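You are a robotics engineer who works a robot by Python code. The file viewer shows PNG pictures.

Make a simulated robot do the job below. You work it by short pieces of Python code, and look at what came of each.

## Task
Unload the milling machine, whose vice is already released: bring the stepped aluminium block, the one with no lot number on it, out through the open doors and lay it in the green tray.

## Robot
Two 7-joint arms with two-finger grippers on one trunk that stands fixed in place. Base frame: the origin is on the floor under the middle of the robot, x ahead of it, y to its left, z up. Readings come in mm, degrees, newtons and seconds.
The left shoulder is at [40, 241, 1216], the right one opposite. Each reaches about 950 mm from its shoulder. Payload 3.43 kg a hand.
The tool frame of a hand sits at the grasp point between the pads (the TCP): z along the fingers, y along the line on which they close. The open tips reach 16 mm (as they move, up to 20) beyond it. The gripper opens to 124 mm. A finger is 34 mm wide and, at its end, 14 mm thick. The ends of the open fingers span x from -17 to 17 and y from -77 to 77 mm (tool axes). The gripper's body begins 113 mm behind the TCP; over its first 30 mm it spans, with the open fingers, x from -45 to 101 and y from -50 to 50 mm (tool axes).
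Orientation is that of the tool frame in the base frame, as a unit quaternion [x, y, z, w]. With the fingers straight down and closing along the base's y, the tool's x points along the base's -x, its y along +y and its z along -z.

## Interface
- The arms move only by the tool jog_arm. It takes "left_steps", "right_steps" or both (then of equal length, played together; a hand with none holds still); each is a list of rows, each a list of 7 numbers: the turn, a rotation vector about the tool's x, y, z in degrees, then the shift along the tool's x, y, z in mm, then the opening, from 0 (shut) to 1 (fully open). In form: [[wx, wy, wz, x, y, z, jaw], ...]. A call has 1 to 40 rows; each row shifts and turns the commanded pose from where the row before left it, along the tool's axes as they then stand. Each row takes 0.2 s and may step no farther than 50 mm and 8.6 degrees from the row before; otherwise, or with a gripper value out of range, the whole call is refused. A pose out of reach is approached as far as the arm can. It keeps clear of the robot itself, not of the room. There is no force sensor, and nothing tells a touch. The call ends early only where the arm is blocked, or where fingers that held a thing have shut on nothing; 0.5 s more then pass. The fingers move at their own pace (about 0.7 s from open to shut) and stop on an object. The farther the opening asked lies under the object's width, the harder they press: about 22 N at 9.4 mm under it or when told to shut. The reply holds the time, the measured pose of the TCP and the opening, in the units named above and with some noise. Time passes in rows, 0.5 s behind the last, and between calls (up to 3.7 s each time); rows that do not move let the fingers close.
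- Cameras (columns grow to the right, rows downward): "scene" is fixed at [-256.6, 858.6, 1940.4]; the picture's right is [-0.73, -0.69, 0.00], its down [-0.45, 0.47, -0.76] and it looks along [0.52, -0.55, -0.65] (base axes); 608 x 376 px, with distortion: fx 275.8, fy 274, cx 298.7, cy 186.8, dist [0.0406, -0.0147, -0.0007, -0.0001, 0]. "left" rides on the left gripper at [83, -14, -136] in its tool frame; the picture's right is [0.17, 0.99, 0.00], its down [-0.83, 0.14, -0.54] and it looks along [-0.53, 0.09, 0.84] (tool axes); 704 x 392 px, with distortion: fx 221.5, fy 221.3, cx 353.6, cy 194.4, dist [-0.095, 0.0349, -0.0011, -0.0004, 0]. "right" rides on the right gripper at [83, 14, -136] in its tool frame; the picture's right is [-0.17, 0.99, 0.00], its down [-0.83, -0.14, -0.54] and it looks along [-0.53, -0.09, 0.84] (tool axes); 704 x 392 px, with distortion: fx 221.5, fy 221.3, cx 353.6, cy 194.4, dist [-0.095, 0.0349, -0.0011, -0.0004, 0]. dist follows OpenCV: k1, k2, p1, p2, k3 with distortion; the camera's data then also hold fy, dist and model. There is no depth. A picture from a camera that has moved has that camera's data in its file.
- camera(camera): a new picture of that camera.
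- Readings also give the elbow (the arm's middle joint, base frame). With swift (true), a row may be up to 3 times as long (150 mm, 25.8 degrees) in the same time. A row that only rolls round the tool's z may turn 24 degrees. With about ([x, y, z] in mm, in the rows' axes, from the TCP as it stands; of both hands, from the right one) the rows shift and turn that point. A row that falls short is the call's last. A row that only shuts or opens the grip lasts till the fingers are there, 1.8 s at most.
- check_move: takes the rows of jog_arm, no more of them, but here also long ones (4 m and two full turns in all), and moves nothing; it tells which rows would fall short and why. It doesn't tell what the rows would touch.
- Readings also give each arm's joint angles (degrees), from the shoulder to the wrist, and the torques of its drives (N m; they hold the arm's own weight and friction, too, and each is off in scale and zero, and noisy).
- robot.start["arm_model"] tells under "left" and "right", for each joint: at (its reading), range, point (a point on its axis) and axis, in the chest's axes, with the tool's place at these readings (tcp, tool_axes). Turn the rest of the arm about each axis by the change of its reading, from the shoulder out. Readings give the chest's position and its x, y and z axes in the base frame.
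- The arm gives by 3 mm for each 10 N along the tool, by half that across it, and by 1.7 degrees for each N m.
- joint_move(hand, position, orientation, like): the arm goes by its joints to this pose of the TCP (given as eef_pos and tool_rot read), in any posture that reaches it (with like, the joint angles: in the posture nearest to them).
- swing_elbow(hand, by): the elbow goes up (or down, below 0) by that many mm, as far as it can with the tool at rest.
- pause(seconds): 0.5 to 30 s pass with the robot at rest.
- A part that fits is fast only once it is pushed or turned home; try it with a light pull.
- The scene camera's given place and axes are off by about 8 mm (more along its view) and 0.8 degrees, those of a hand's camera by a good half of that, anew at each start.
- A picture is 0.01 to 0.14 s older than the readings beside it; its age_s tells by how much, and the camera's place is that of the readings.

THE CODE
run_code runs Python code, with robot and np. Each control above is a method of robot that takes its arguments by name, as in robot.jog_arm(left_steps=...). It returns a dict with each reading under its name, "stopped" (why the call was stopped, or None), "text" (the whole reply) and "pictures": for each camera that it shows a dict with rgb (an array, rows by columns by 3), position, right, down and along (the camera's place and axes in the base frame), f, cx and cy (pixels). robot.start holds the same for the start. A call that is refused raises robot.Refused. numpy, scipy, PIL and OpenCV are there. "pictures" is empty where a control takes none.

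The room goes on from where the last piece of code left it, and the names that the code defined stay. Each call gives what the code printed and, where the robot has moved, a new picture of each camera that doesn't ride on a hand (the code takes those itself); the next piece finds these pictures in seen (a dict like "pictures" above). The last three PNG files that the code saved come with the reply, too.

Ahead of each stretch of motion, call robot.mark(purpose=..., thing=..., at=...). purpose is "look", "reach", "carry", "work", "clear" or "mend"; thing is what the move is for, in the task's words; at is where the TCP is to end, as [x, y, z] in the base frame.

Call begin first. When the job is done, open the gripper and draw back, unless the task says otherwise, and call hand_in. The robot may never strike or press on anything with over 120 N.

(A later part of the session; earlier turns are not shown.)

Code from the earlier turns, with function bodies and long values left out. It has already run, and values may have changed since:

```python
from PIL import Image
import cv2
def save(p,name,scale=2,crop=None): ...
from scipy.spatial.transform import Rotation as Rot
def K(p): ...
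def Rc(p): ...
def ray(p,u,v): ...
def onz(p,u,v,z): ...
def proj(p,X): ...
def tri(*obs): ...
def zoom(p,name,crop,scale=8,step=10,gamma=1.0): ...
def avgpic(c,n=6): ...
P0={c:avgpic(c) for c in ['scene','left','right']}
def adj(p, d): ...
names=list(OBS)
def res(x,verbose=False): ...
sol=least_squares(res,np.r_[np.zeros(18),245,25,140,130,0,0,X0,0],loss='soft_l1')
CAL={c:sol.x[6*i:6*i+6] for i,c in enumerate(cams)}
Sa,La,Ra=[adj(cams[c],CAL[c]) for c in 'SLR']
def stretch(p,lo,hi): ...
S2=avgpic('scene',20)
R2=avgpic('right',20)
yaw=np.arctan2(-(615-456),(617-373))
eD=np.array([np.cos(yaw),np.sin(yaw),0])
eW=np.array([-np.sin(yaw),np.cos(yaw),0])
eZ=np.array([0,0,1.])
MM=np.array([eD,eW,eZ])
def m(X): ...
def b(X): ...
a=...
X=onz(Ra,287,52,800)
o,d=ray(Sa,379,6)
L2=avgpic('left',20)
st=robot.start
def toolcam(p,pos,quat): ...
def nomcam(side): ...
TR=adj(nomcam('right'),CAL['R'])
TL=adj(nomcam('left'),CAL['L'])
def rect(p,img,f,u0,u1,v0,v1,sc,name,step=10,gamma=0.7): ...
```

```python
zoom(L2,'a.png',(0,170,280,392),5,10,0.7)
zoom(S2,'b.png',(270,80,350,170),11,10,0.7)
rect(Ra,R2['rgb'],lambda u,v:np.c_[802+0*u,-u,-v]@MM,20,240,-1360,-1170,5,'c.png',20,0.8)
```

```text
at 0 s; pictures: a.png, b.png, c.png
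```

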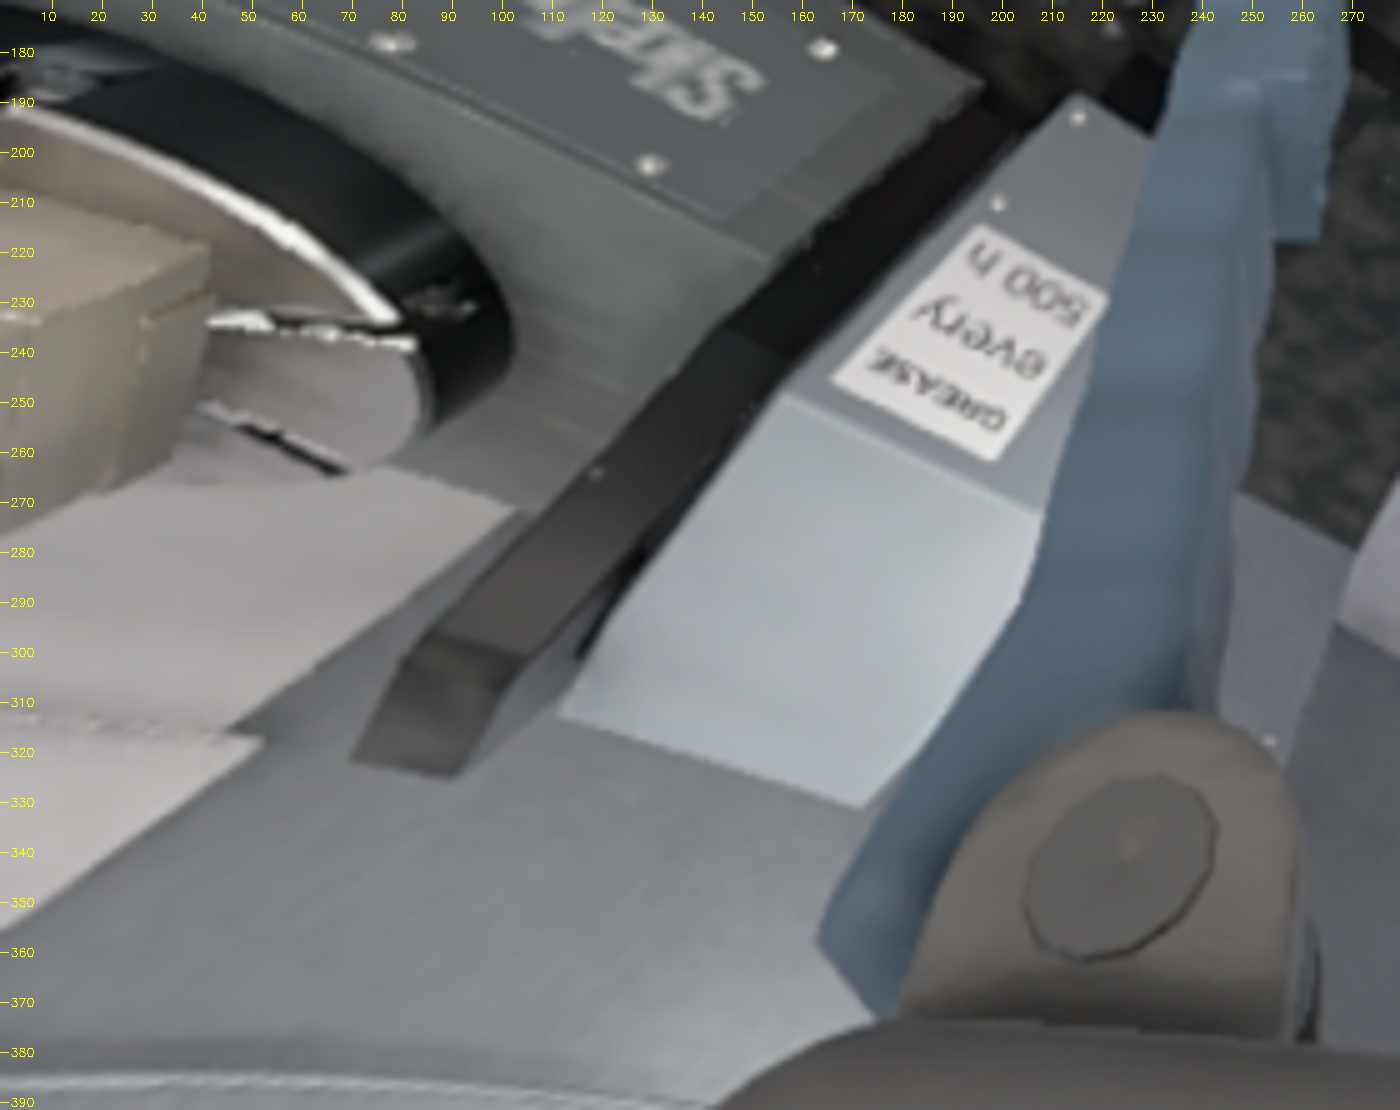

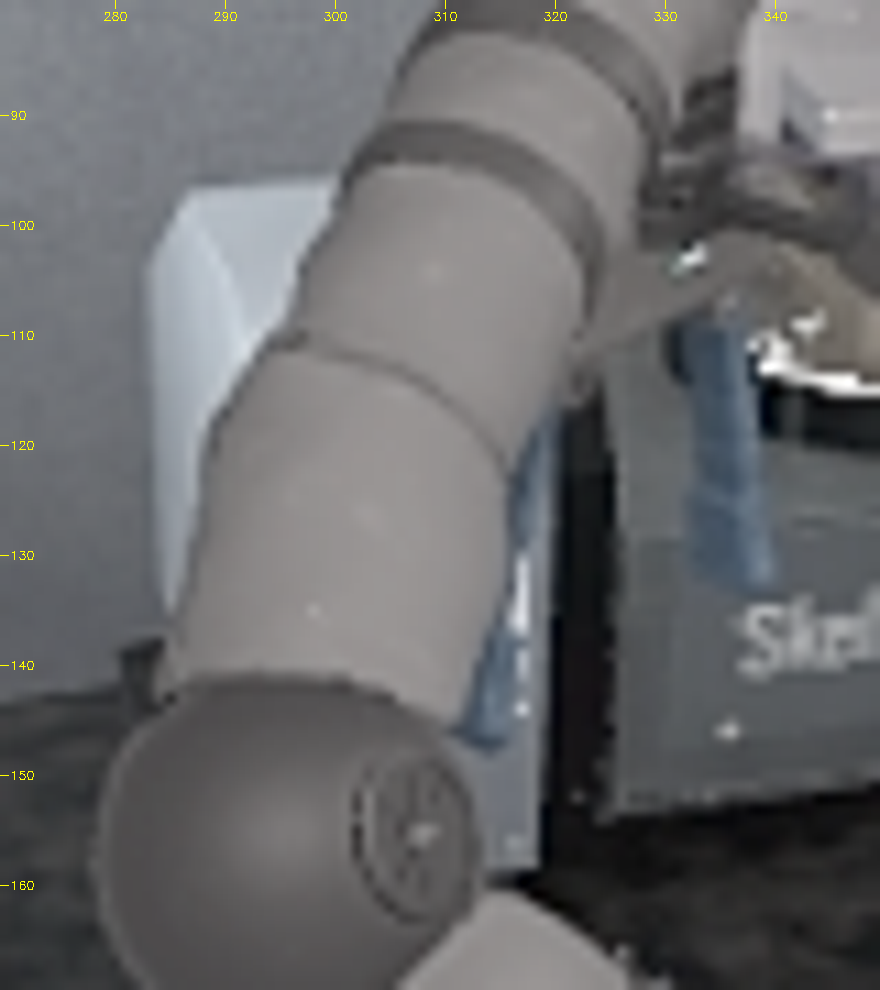

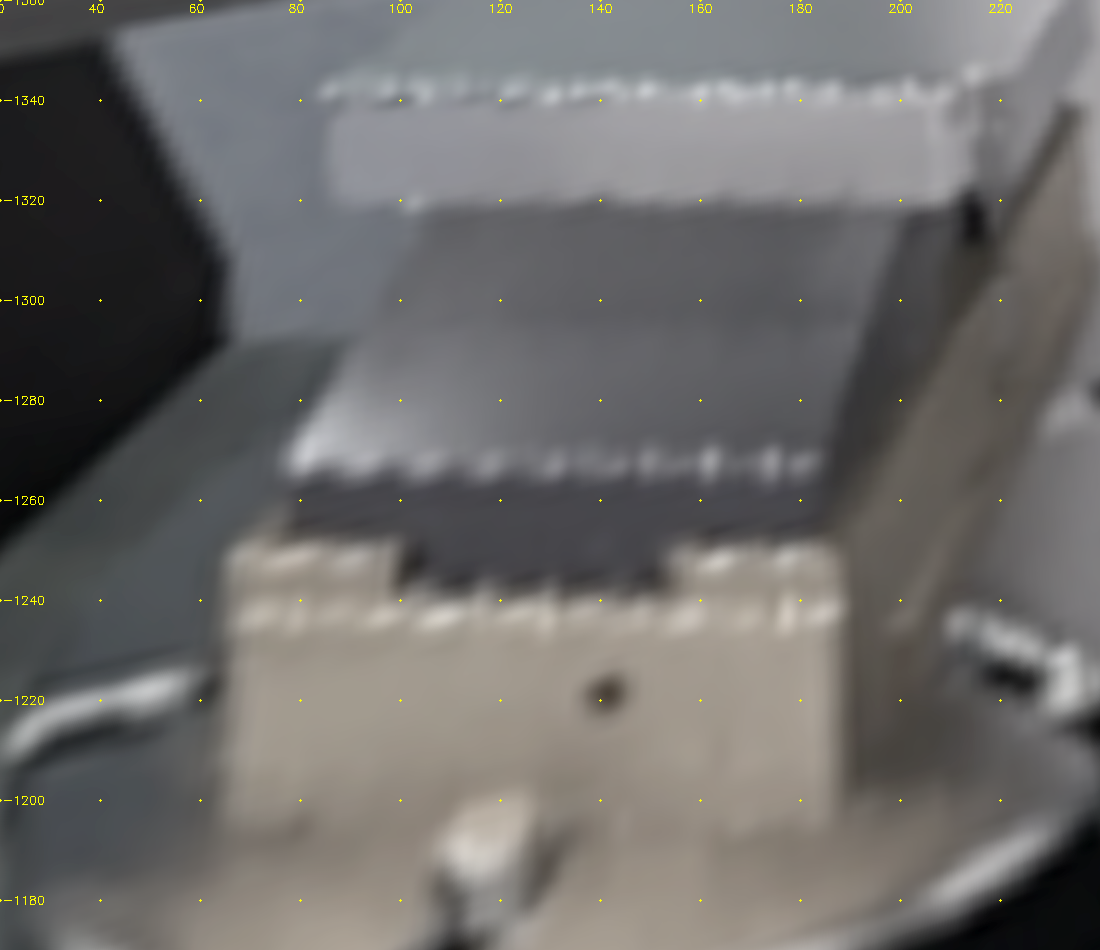

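```python
def onm(p,u,v,ax,val):
    o,d=ray(p,u,v); o=MM@o; d=MM@d; return (o+d*(val-o[ax])/d[ax]).round(1)
for n,o in dict(cr_bl=((Sa,324,154),(La,196,186),(Ra,431,223.5)),cr_tl=((La,154,222),(Ra,448,264.5)),h_bl=((Sa,318.3,158.5),(La,215,188),(Ra,444,221)),scr=((Sa,316.3,156),(La,215,193))).items():
    X,e=tri(*o); print(n,m(X),e)
W0=m(tri((La,154,222),(Ra,448,264.5))[0])[1]
for uv in [(144,234),(85,296),(80,302),(70,322)]: print('plate inner',onm(La,*uv,1,W0))
for uv in [(157,242),(105,301),(91,325)]: print('plate outer',onm(La,*uv,1,W0+40))
W1=m(tri((Sa,318.3,158.5),(La,215,188),(Ra,444,221))[0])[1]
for uv in [(156,247),(122,293),(111,313)]: print('housing inner',onm(La,*uv,1,W1))
print('housing back outer',m(tri((La,172,331),(Sa,286.5,96.3))[0]))
for uv in [(41,219),(6,234),(35,253),(21,268)]: print('vice left',onm(La,*uv,1,-64))
for uv in [(346,290.5),(322,324),(322,307),(346,271),(333,312),(333,317),(330,310)]: print('vice right',onm(Ra,*uv,1,-188))
AM=st['arm_model']; CH=np.array([0,0,1215.5])
def fk(side,q,full=False):
    a=AM[side]; Rr=np.eye(3); t=np.zeros(3); pts=[]
    for i in range(7):
        p=np.array(a['point'][i]); ax=np.array(a['axis'][i]); ax=ax/np.linalg.norm(ax)
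        pts.append(Rr@p+t+CH)
        Ri=Rot.from_rotvec(ax*np.radians(q[i]-a['at'][i])).as_matrix()
        t=Rr@(p-Ri@p)+t; Rr=Rr@Ri
    pos=Rr@np.array(a['tcp'])+t+CH; Rt=Rr@np.array(a['tool_axes']).T
    return (pos,Rt,np.array(pts)) if full else (pos,Rt)
print(fk('right',st['right_joint angles']))
def pose(r,side): return np.array(r[side+'_eef_pos'],float),Rot.from_quat(r[side+'_tool_rot']).as_matrix()
def row(p0,R0,p1,R1,j): return list(np.degrees(Rot.from_matrix(R0.T@R1).as_rotvec()))+list(R0.T@(p1-p0))+[j]
def frame(z,y):
    z=np.array(z,float);z/=np.linalg.norm(z);y=np.array(y,float);y=y-z*(y@z);y/=np.linalg.norm(y);return np.array([np.cross(y,z),y,z]).T
p0,R0=pose(st,'right')
print(robot.check_move(right_steps=[row(p0,R0,b([892,-127,1313]),frame([0,0,-1],-eD),1)])['text'])
for s in (1,-1):
    print(s,robot.check_move(right_steps=[row(p0,R0,b([892,-80,1303]),frame(b([1,-1,0]),[0,0,s]),1)])['text'])
```

```text
cr_bl [723.1  93.9 965.2] [1.9, 2.4, 0.7]
cr_tl [ 723.    91.6 1146.4] [0.1, 0.1]
h_bl [700.7 140.  952.5] [1.3, 0.3, 1.1]
scr [703.1 151.3 969.9] [0.9, 0.9]
plate inner [ 750.3   91.6 1169.2]
plate inner [ 854.    91.6 1284.4]
plate inner [ 871.    91.6 1290.1]
plate inner [ 986.3   91.6 1288.6]
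plate outer [ 712.9  131.6 1195.7]
plate outer [ 810.4  131.6 1299.7]
plate outer [ 945.8  131.6 1299.3]
housing inner [ 698.4  140.  1216.1]
housing inner [ 839.3  140.  1265.6]
housing inner [ 976.3  140.  1259.2]
housing back outer [ 932.4  286.5 1275. ]
vice left [ 795.4  -64.  1198.9]
vice left [ 798.5  -64.  1239.3]
vice left [ 944.9  -64.  1194.1]
vice left [ 989.   -64.  1209.7]
vice right [ 800.  -188.  1251.6]
vice right [ 974.7 -188.  1252.4]
vice right [ 996.  -188.  1191.2]
vice right [ 804.2 -188.  1193. ]
vice right [ 885.  -188.  1261.8]
vice right [ 882.  -188.  1276.1]
vice right [ 911.7 -188.  1243.1]
(array([ 195.44 , -511.658, 1415.927]), array([[-1.   , -0.001,  0.001],
       [-0.001,  1.   , -0.001],
       [-0.001, -0.001, -1.   ]]))
right hand would fall short: row 1 (row 1: joint 6 at its end (1 is at the shoulder); short by 145.0 mm and 16.0 degrees; no clear posture reaches the last pose from here)
1 right hand would fall short: row 1 (row 1: joint 2, 7 at its end (1 is at the shoulder); short by 155.0 mm and 51.0 degrees; another posture of the arm reaches the last pose)
-1 every row is in reach
at 0 s; pictures: scene
```

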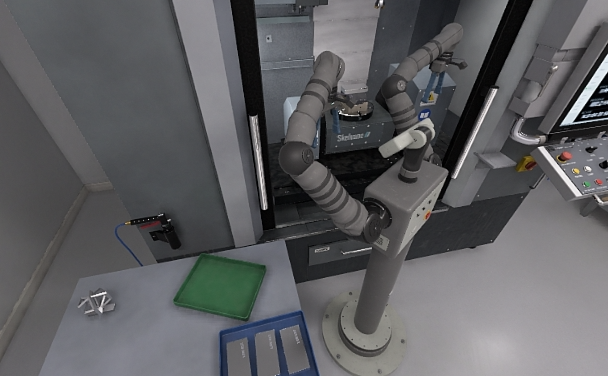

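```python
def rz(a): return Rot.from_euler('z',a,degrees=True).as_matrix()
Rg=frame(b([1,-1,0]),[0,0,-1]); G=b([897,-81,1302.5]); COM=b([892,-127,1302.5])
print(Rg,'COM in tool',Rg.T@(COM-G))
pl0,Rl0=pose(st,'left')
def rows_from(poses,j): return [row(*poses[i],*poses[i+1],j) for i in range(len(poses)-1)]
Z=[0,0,0,0,0,0,1]
def chk(H,turn,flip=False):
    H=np.array(H,float); Rh=rz(turn)@Rg; ph=H-rz(turn)@(COM-G)
    rp=[(p0,R0),(G-150*Rg[:,2]+[0,0,25],Rg),(G,Rg),(G+[0,0,45],Rg),(G+[0,0,45]-200*eD,rz(turn*0.2)@Rg),(ph,Rh),(ph,Rh)]
    Rl=frame([0,0,-1],rz(turn)@eD*(-1 if flip else 1))
    lp=[(pl0,Rl0)]*5+[(H+[0,0,130],Rl),(H+[0,0,10],Rl)]
    return robot.check_move(right_steps=rows_from(rp,0.3),left_steps=rows_from(lp,0.85))['text']
for H in [(450,0,1200),(480,50,1100),(450,50,1000),(520,0,1150),(400,80,1000)]:
    for turn in (60,90,120,150):
        print(H,turn,chk(H,turn))
```

```text
[[-0.978  0.     0.206]
 [-0.206  0.    -0.978]
 [-0.    -1.     0.   ]] COM in tool [36.062  0.    28.991]
(450, 0, 1200) 60 left hand would fall short: row 5, 6 (row 5: joint 7 at its end (1 is at the shoulder); short by 193.0 mm and 59.0 degrees; another posture of the arm reaches the last pose)
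right hand would fall short: row 5, 6 (row 5: the arm would meet the robot's body; short by 22.0 mm and 2.0 degrees; no clear posture reaches the last pose from here; it does with the tool turned by [-5.0, -14.0, 0.0] degrees about the base axes)
(450, 0, 1200) 90 left hand would fall short: row 5, 6 (row 5: joint 7 at its end (1 is at the shoulder); short by 160.0 mm and 26.0 degrees; another posture of the arm reaches the last pose)
right hand would fall short: row 5, 6 (row 5: joint 4 at its end (1 is at the shoulder); short by 310.0 mm and 43.0 degrees; no clear posture reaches the last pose from here; it does with the tool turned by [2.0, -10.0, -11.0] degrees about the base axes)
(450, 0, 1200) 120 right hand would fall short: row 5, 6 (row 5: joint 4 at its end (1 is at the shoulder); short by 379.0 mm and 73.0 degrees; no clear posture reaches the last pose from here; it does with the tool turned by [-14.0, 16.0, 21.0] degrees about the base axes)
(450, 0, 1200) 150 right hand would fall short: row 5, 6 (row 5: joint 4 at its end (1 is at the shoulder); short by 388.0 mm and 98.0 degrees; another posture of the arm reaches the last pose)
(480, 50, 1100) 60 left hand would fall short: row 5, 6 (row 5: joint 7 at its end (1 is at the shoulder); short by 233.0 mm and 56.0 degrees; another posture of the arm reaches the last pose)
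(480, 50, 1100) 90 left hand would fall short: row 5, 6 (row 5: joint 7 at its end (1 is at the shoulder); short by 142.0 mm and 19.0 degrees; another posture of the arm reaches the last pose)
(480, 50, 1100) 120 right hand would fall short: row 5, 6 (row 5: joint 4 at its end (1 is at the shoulder); short by 434.0 mm and 73.0 degrees; no clear posture reaches the last pose from here; it does with the tool turned by [10.0, -11.0, 0.0] degrees about the base axes)
(480, 50, 1100) 150 right hand would fall short: row 5, 6 (row 5: joint 4 at its end (1 is at the shoulder); short by 451.0 mm and 98.0 degrees; another posture of the arm reaches the last pose)
(450, 50, 1000) 60 left hand would fall short: row 5, 6 (row 5: joint 7 at its end (1 is at the shoulder); short by 222.0 mm and 44.0 degrees; another posture of the arm reaches the last pose)
(450, 50, 1000) 90 right hand would fall short: row 5 (row 5: joint 4 at its end (1 is at the shoulder); short by 397.0 mm and 45.0 degrees; another posture of the arm reaches the last pose)
(450, 50, 1000) 120 right hand would fall short: row 5, 6 (row 5: joint 4 at its end (1 is at the shoulder); short by 495.0 mm and 76.0 degrees; another posture of the arm reaches the last pose)
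(450, 50, 1000) 150 right hand would fall short: row 5, 6 (row 5: joint 4 at its end (1 is at the shoulder); short by 513.0 mm and 101.0 degrees; another posture of the arm reaches the last pose)
(520, 0, 1150) 60 left hand would fall short: row 5, 6 (row 5: joint 7 at its end (1 is at the shoulder); short by 257.0 mm and 58.0 degrees; another posture of the arm reaches the last pose)
(520, 0, 1150) 90 left hand would fall short: row 5, 6 (row 5: joint 7 at its end (1 is at the shoulder); short by 203.0 mm and 25.0 degrees; another posture of the arm reaches the last pose)
(520, 0, 1150) 120 right hand would fall short: row 5, 6 (row 5: joint 4 at its end (1 is at the shoulder); short by 361.0 mm and 69.0 degrees; no clear posture reaches the last pose from here; it does with the tool turned by [10.0, -11.0, 0.0] degrees about the base axes)
(520, 0, 1150) 150 right hand would fall short: row 5, 6 (row 5: joint 4 at its end (1 is at the shoulder); short by 378.0 mm and 95.0 degrees; another posture of the arm reaches the last pose)
(400, 80, 1000) 60 left hand would fall short: row 5, 6 (row 5: joint 7 at its end (1 is at the shoulder); short by 185.0 mm and 40.0 degrees; another posture of the arm reaches the last pose)
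right hand would fall short: row 5, 6 (row 5: the arm would meet the robot's body; short by 120.0 mm and 9.0 degrees; no clear posture reaches the last pose from here; it does with the tool turned by [-3.0, -10.0, 11.0] degrees about the base axes)
(400, 80, 1000) 90 right hand would fall short: row 5, 6 (row 5: joint 4 at its end (1 is at the shoulder); short by 461.0 mm and 49.0 degrees; no clear posture reaches the last pose from here; it does with the tool turned by [3.0, -15.0, 0.0] degrees about the base axes)
(400, 80, 1000) 120 right hand would fall short: row 5, 6 (row 5: joint 4 at its end (1 is at the shoulder); short by 538.0 mm and 77.0 degrees; another posture of the arm reaches the last pose)
(400, 80, 1000) 150 right hand would fall short: row 5, 6 (row 5: joint 4 at its end (1 is at the shoulder); short by 552.0 mm and 103.0 degrees; another posture of the arm reaches the last pose)
at 0 s; pictures: scene
```

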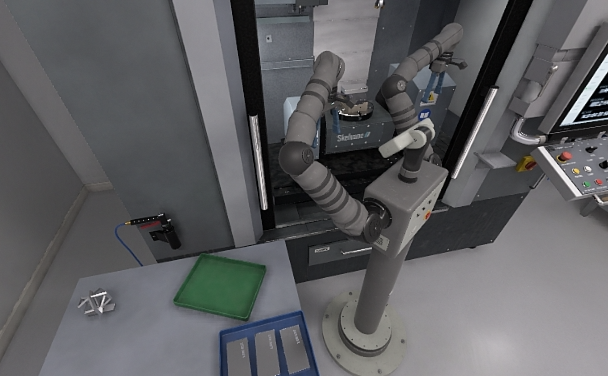

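```python
from scipy.spatial.transform import Slerp
def slerp(Ra_,Rb_,s): return Ra_@Rot.from_rotvec(s*Rot.from_matrix(Ra_.T@Rb_).as_rotvec()).as_matrix()
def wr(p,R_): return p-245*R_[:,2]
def wpath(a,c,n):
    out=[]
    for s in np.linspace(0,1,n+1)[1:]:
        R_=slerp(a[1],c[1],s); w=wr(*a)*(1-s)+wr(*c)*s; out.append((w+245*R_[:,2],R_))
    return out
TRAY=np.array([449,622,803.])
def chk(H,turn,flip=False):
    H=np.array(H,float); Rh=rz(turn)@Rg; ph=H-rz(turn)@(COM-G)
    rp=[(p0,R0),(G-150*Rg[:,2]+[0,0,25],Rg),(G,Rg),(G+[0,0,45],Rg),(G+[0,0,45]-200*eD-60*eW,rz(turn*0.2)@Rg)]
    rp+=wpath(rp[-1],(ph,Rh),5); rp+=[rp[-1]]
    Rl=frame([0,0,-1],rz(turn)@eD*(-1 if flip else 1))
    lp=[(pl0,Rl0)]*5; lp+=wpath(lp[-1],(H+[0,0,130],Rl),5)+[(H+[0,0,10],Rl)]
    return m(H),round(np.linalg.norm(wr(ph,Rh)-[40,-241,1216])),robot.check_move(right_steps=rows_from(rp,0.3),left_steps=rows_from(lp,0.85))['text']
for H in [(480,30,1000),(450,50,950),(520,0,1050),(480,50,1050),(430,20,950)]:
    for turn in (80,100,120):
        print(H,turn,*chk(H,turn))
```

```text
(480, 30, 1000) 80 [ 385.8  287.2 1000. ] 403 left hand would fall short: row 8, 9, 10 (row 8: joint 7 at its end (1 is at the shoulder); short by 46.0 mm and 7.0 degrees; another posture of the arm reaches the last pose)
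(480, 30, 1000) 100 [ 385.8  287.2 1000. ] 342 right hand would fall short: row 7, 8, 9, 10 (row 7: joint 4 at its end (1 is at the shoulder); short by 132.0 mm and 16.0 degrees; another posture of the arm reaches the last pose)
(480, 30, 1000) 120 [ 385.8  287.2 1000. ] 324 right hand would fall short: row 7, 8, 9, 10 (row 7: joint 4 at its end (1 is at the shoulder); short by 121.0 mm and 17.0 degrees; another posture of the arm reaches the last pose)
(450, 50, 950) 80 [349.7 287.6 950. ] 436 left hand would fall short: row 9 (row 9: joint 7 at its end (1 is at the shoulder); short by 27.0 mm and 3.0 degrees; another posture of the arm reaches the last pose)
(450, 50, 950) 100 [349.7 287.6 950. ] 375 right hand would fall short: row 6, 7, 8, 9, 10 (row 6: joint 4 at its end (1 is at the shoulder); short by 57.0 mm and 6.0 degrees; another posture of the arm reaches the last pose)
(450, 50, 950) 120 [349.7 287.6 950. ] 349 right hand would fall short: row 6, 7, 8, 9, 10 (row 6: joint 4 at its end (1 is at the shoulder); short by 58.0 mm and 8.0 degrees; another posture of the arm reaches the last pose)
(520, 0, 1050) 80 [ 435.7  283.9 1050. ] 376 left hand would fall short: row 7, 8, 9, 10 (row 7: joint 7 at its end (1 is at the shoulder); short by 56.0 mm and 8.0 degrees; another posture of the arm reaches the last pose)
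(520, 0, 1050) 100 [ 435.7  283.9 1050. ] 320 every row is in reach
(520, 0, 1050) 120 [ 435.7  283.9 1050. ] 313 every row is in reach
(480, 50, 1050) 80 [ 374.9  303.9 1050. ] 395 left hand would fall short: row 7, 8, 9, 10 (row 7: joint 7 at its end (1 is at the shoulder); short by 29.0 mm and 6.0 degrees; another posture of the arm reaches the last pose)
(480, 50, 1050) 100 [ 374.9  303.9 1050. ] 327 right hand would fall short: row 7, 8, 9, 10 (row 7: joint 4 at its end (1 is at the shoulder); short by 122.0 mm and 15.0 degrees; another posture of the arm reaches the last pose)
(480, 50, 1050) 120 [ 374.9  303.9 1050. ] 301 right hand would fall short: row 7, 8, 9, 10 (row 7: joint 4 at its end (1 is at the shoulder); short by 119.0 mm and 17.0 degrees; another posture of the arm reaches the last pose)
(430, 20, 950) 80 [349.3 251.5 950. ] 408 right hand would fall short: row 7 (row 7: joint 4 at its end (1 is at the shoulder); short by 141.0 mm and 14.0 degrees; another posture of the arm reaches the last pose)
(430, 20, 950) 100 [349.3 251.5 950. ] 350 right hand would fall short: row 6, 7, 8, 9, 10 (row 6: joint 4 at its end (1 is at the shoulder); short by 78.0 mm and 9.0 degrees; another posture of the arm reaches the last pose)
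(430, 20, 950) 120 [349.3 251.5 950. ] 329 right hand would fall short: row 6, 7, 8, 9, 10 (row 6: joint 4 at its end (1 is at the shoulder); short by 79.0 mm and 11.0 degrees; another posture of the arm reaches the last pose)
at 0 s; pictures: scene
```

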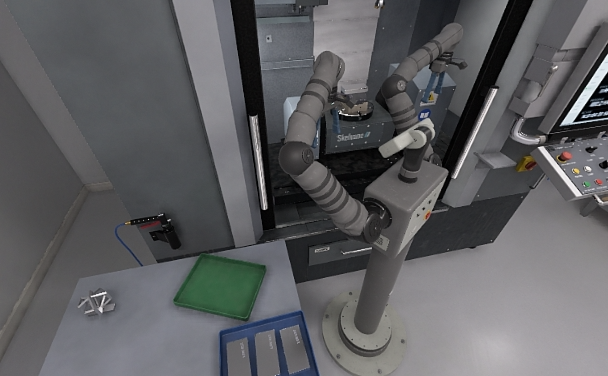

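```python
CMD={'left':(np.array([314.3,129.9,1415.7]),frame([-0.0007,-0.0032,-1],[-0.0016,1,0]),1.0),'right':(np.array([195.2,-511.8,1415.7]),frame([0,0,-1],[0,1,0]),1.0)}
def ease(n):
    t=np.arange(1,n+1)/n; return t*t*(3-2*t)
def line(side,p,R_,j,n):
    a,Ra_,ja=CMD[side]
    return [(a+(p-a)*s,slerp(Ra_,R_,s),ja+(j-ja)*s) for s in ease(n)]
def torows(side,tr):
    prev=CMD[side]; out=[]
    for t in tr:
        out.append([float(x) for x in row(prev[0],prev[1],t[0],t[1],t[2])]); prev=t
    return out
def go(dry=False,**trs):
    kw={s+'_steps':torows(s,t) for s,t in trs.items()}
    for k,v in kw.items():
        v=np.array(v); print(k,len(v),'max rot',np.linalg.norm(v[:,:3],axis=1).max().round(1),'max shift',np.linalg.norm(v[:,3:6],axis=1).max().round(1))
    c=robot.check_move(**kw)['text']
    if dry or 'every row is in reach' not in c: print(c); return None
    r=robot.jog_arm(**kw); print(r['text'])
    for s,t in trs.items():
        CMD[s]=t[-1]; p,R_=pose(r,s)
        print(s,'machine',m(p),'err',m(p-t[-1][0]),np.degrees(Rot.from_matrix(t[-1][1].T@R_).as_rotvec()).round(2))
    return r
def cam(side,n=8): return adj(avgpic(side,n),CAL[side[0].upper()])
T1=b([790,25,1330])
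robot.mark(purpose='reach',thing='stepped aluminium block',at=[float(x) for x in T1])
r=go(right=line('right',T1,Rg,0.38,20))
R3=cam('right');S3=cam('scene')
zoom(R3,'a.png',(0,0,704,392),2,50,0.8)
zoom(R3,'b.png',(290,70,470,210),7,10,0.7)
zoom(S3,'c.png',(270,50,400,150),9,10,0.7)
```

```text
right_steps 20 max rot 6.8 max shift 37.3
time_s: 4.5
left_eef_pos: [314.4, 129.6, 1416.5]
left_tool_rot: [-0.001, 1.0, -0.002, -0.001]
left_finger_gap: 124.1
left_joint angles: [152.5, 30.9, -96.0, 91.1, -93.6, 148.1, -170.5]
left_joint torques: [12.62, -2.1, 4.83, -5.83, 0.09, -0.09, 0.03]
left_elbow: [195.8, 403.2, 1509.6]
right_eef_pos: [674.5, -411.3, 1330.2]
right_tool_rot: [0.074, -0.703, 0.704, -0.073]
right_finger_gap: 49.0
right_joint angles: [68.9, 6.0, -21.2, 73.1, 67.9, 124.5, 89.8]
right_joint torques: [23.82, 1.02, 1.68, 5.67, -0.74, -1.11, 0.11]
right_elbow: [392.1, -269.7, 1113.8]
right joints allow a turn about the tool's z of: [90.0, -280.0]
chest position: [-0.2, -1.2, 1215.3]
chest axes: [[1.0, 0.0, 0.0], [0.0, 1.0, 0.0], [0.0, 0.0, 1.0]]
right machine [ 789.7   23.7 1330.2] err [-0.3 -1.3  0.2] [ 0.07 -0.02 -0.09]
at 5 s; pictures: scene, a.png, b.png, c.png
```

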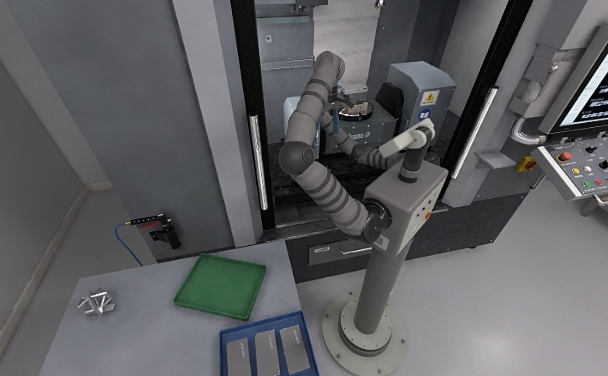

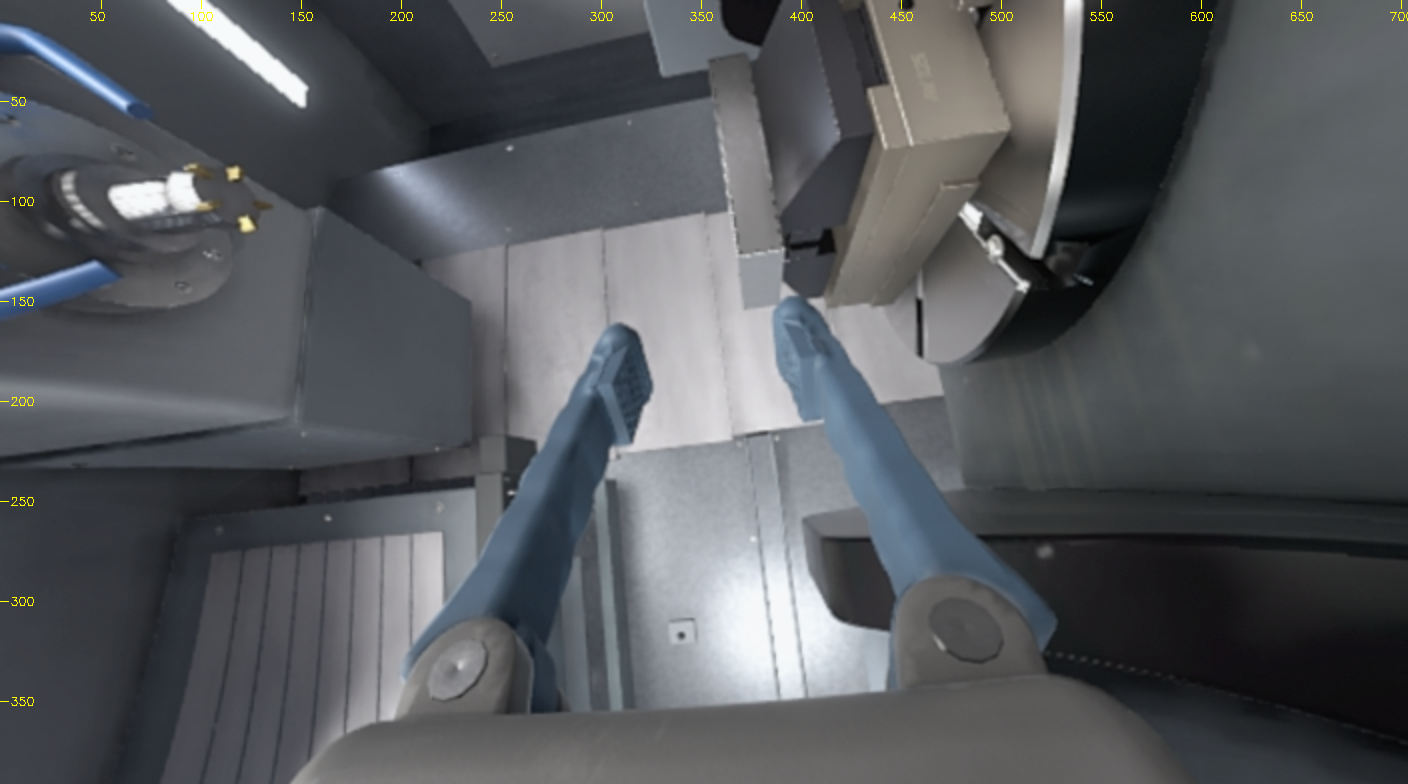

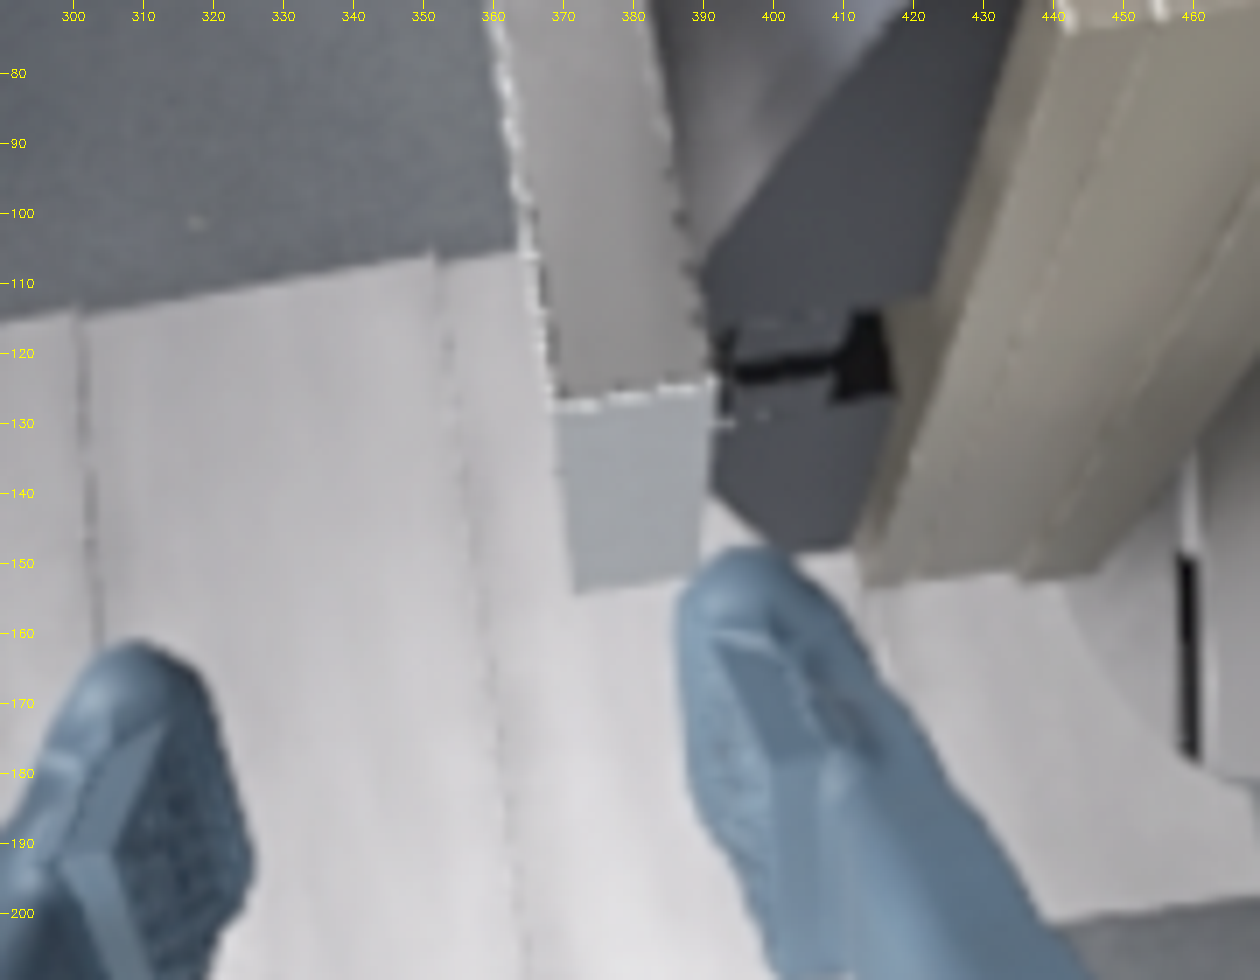

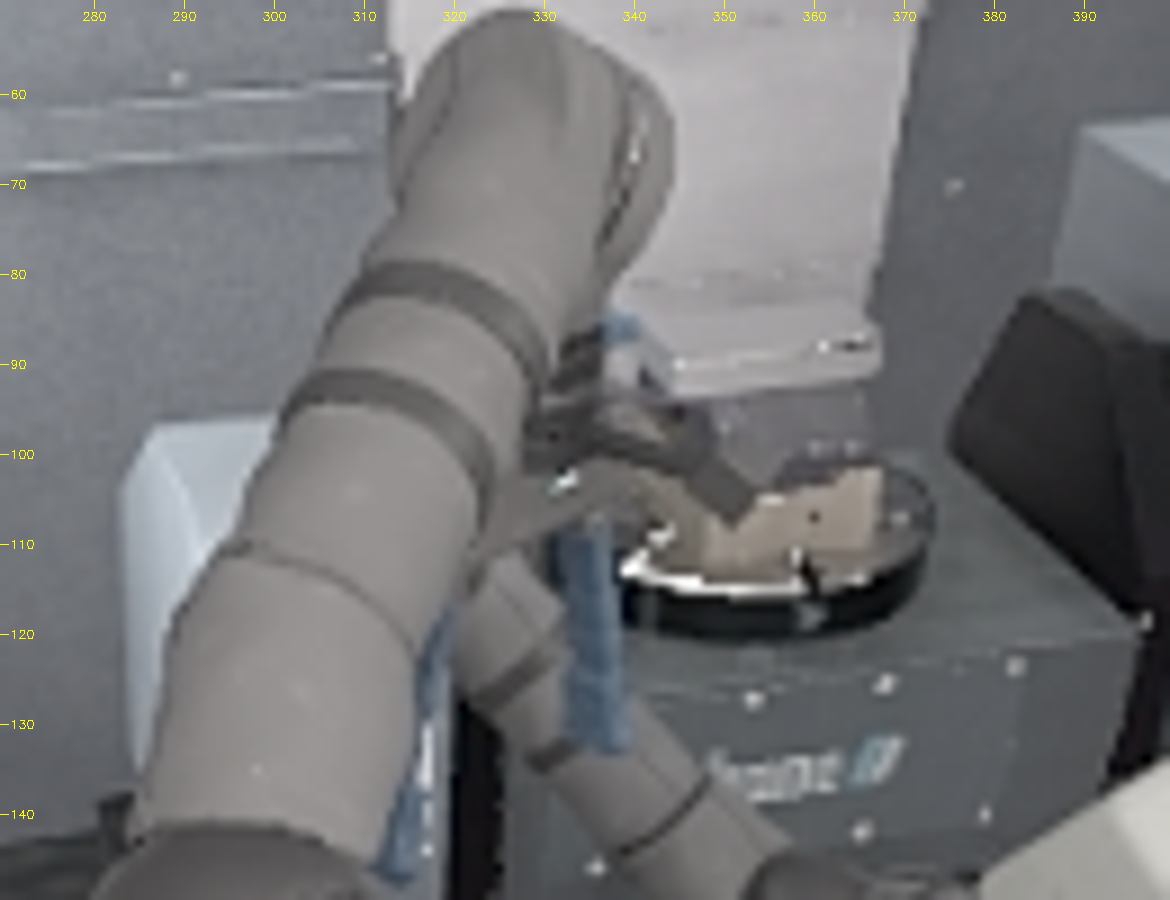

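```python
R3=cam('right',24)
zoom(R3,'a.png',(335,0,515,165),7,10,0.7)
rect(R3,R3['rgb'],lambda u,v:np.c_[u,-72+0*u,-v]@MM,780,1040,-1340,-1180,5,'b.png',20,0.7)
rect(R3,R3['rgb'],lambda u,v:np.c_[854+0*u,-u,-v]@MM,0,260,-1340,-1200,5,'c.png',20,0.7)
print(m(R3['position']))
for n,o in dict(FLt=((R3,368,127.5),(Ra,389.5,339)),FLb=((R3,392,124),(Ra,388,328)),FRt=((R3,354.5,30),(Ra,335,328)),vbase=((R3,505,66),(La,41,219),(Ra,389,282))).items():
    X,e=tri(*o); print(n,m(X),e)
```

```text
[ 634.9   64.3 1318.2]
FLt [ 852.   -53.4 1315.7] [1.3, 1.3]
FLb [ 852.4  -53.5 1289.6] [1.1, 1.1]
FRt [ 852.5 -191.3 1314.2] [1.6, 1.6]
vbase [ 800.9  -65.4 1194.1] [2.0, 2.0, 0.1]
at 5 s; pictures: a.png, b.png, c.png
```

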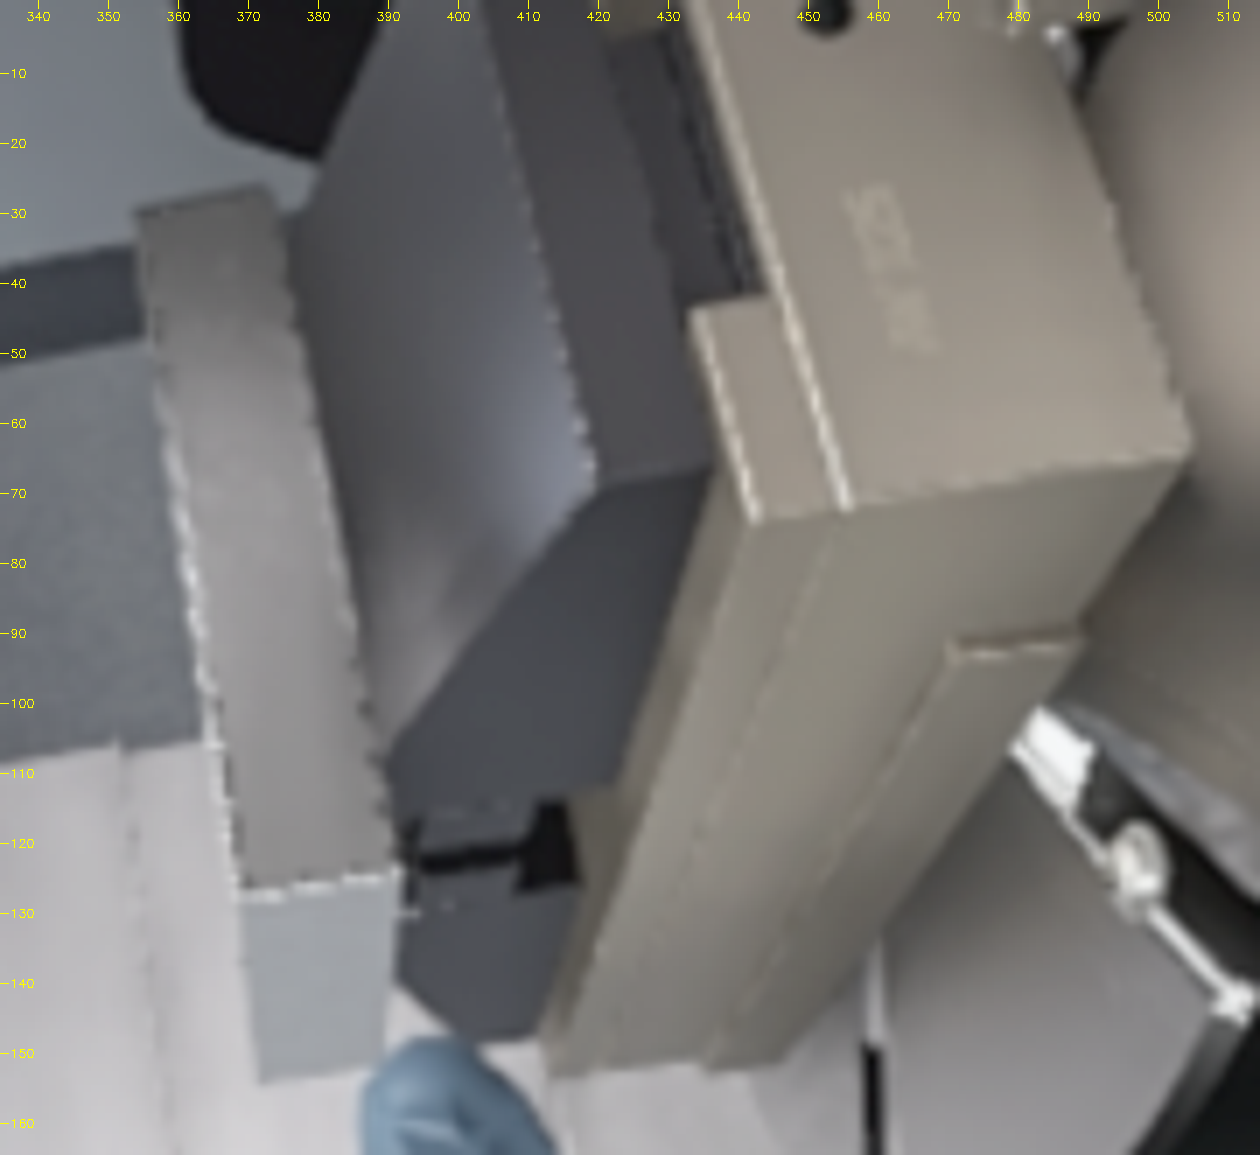

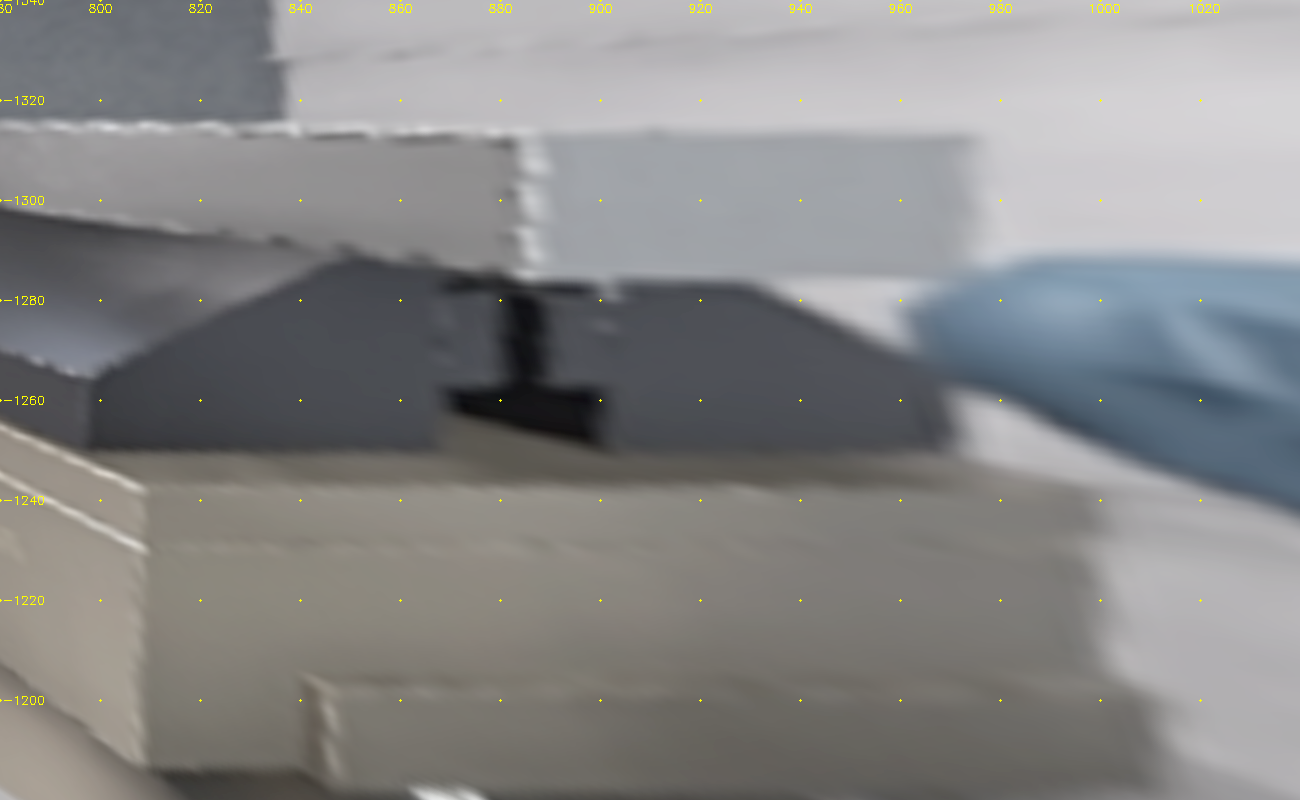

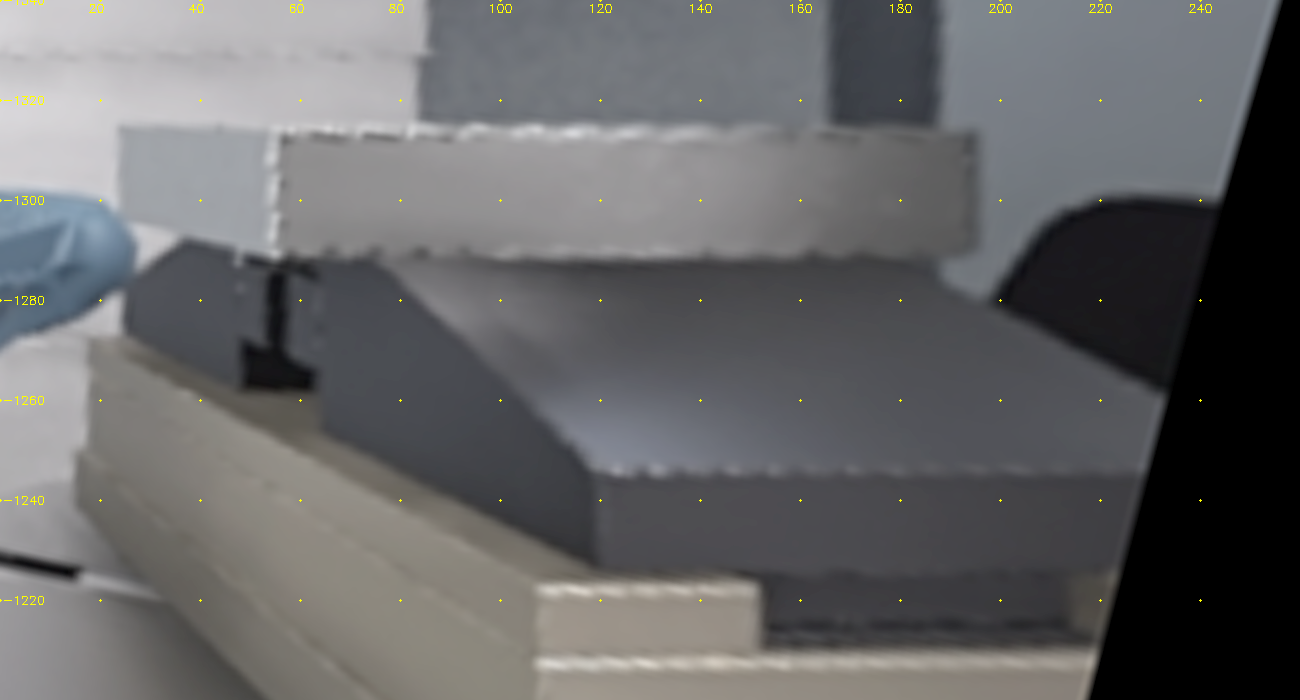

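```python
for n,o in dict(jawFLt=((R3,419.5,69),(Ra,388.3,307)),baseFLt=((R3,442.3,74),(Ra,391,301.5)),baseFLm=((R3,455.5,72),(Ra,390.5,296.5),(La,6,234)),slot=((R3,433.5,44),(Ra,379.5,299)),hole=((R3,452.5,0.5),(Ra,363.3,284.3),(Sa,360,107)),jawtop=((R3,390,107),(Ra,380.5,326))).items():
    X,e=tri(*o); print(n,m(X),e)
rect(TR,R3['rgb'],lambda u,v:np.c_[17+0*u,u,v],-70,70,-130,40,7,'a.png')
zoom(R3,'b.png',(280,135,440,235),8,10,0.7)
zoom(R3,'c.png',(375,95,425,155),18,5,0.5)
```

```text
jawFLt [ 803.5  -76.  1264.2] [1.5, 1.5]
baseFLt [ 802.8  -66.3 1247.1] [2.2, 2.2]
baseFLm [ 802.3  -66.1 1235.8] [2.0, 0.4, 1.6]
slot [ 802.3  -98.7 1248. ] [2.3, 2.3]
hole [ 799.8 -142.2 1220.3] [1.3, 1.7, 0.7]
jawtop [ 852.4  -74.3 1288.4] [1.1, 1.1]
at 5 s; pictures: a.png, b.png, c.png
```

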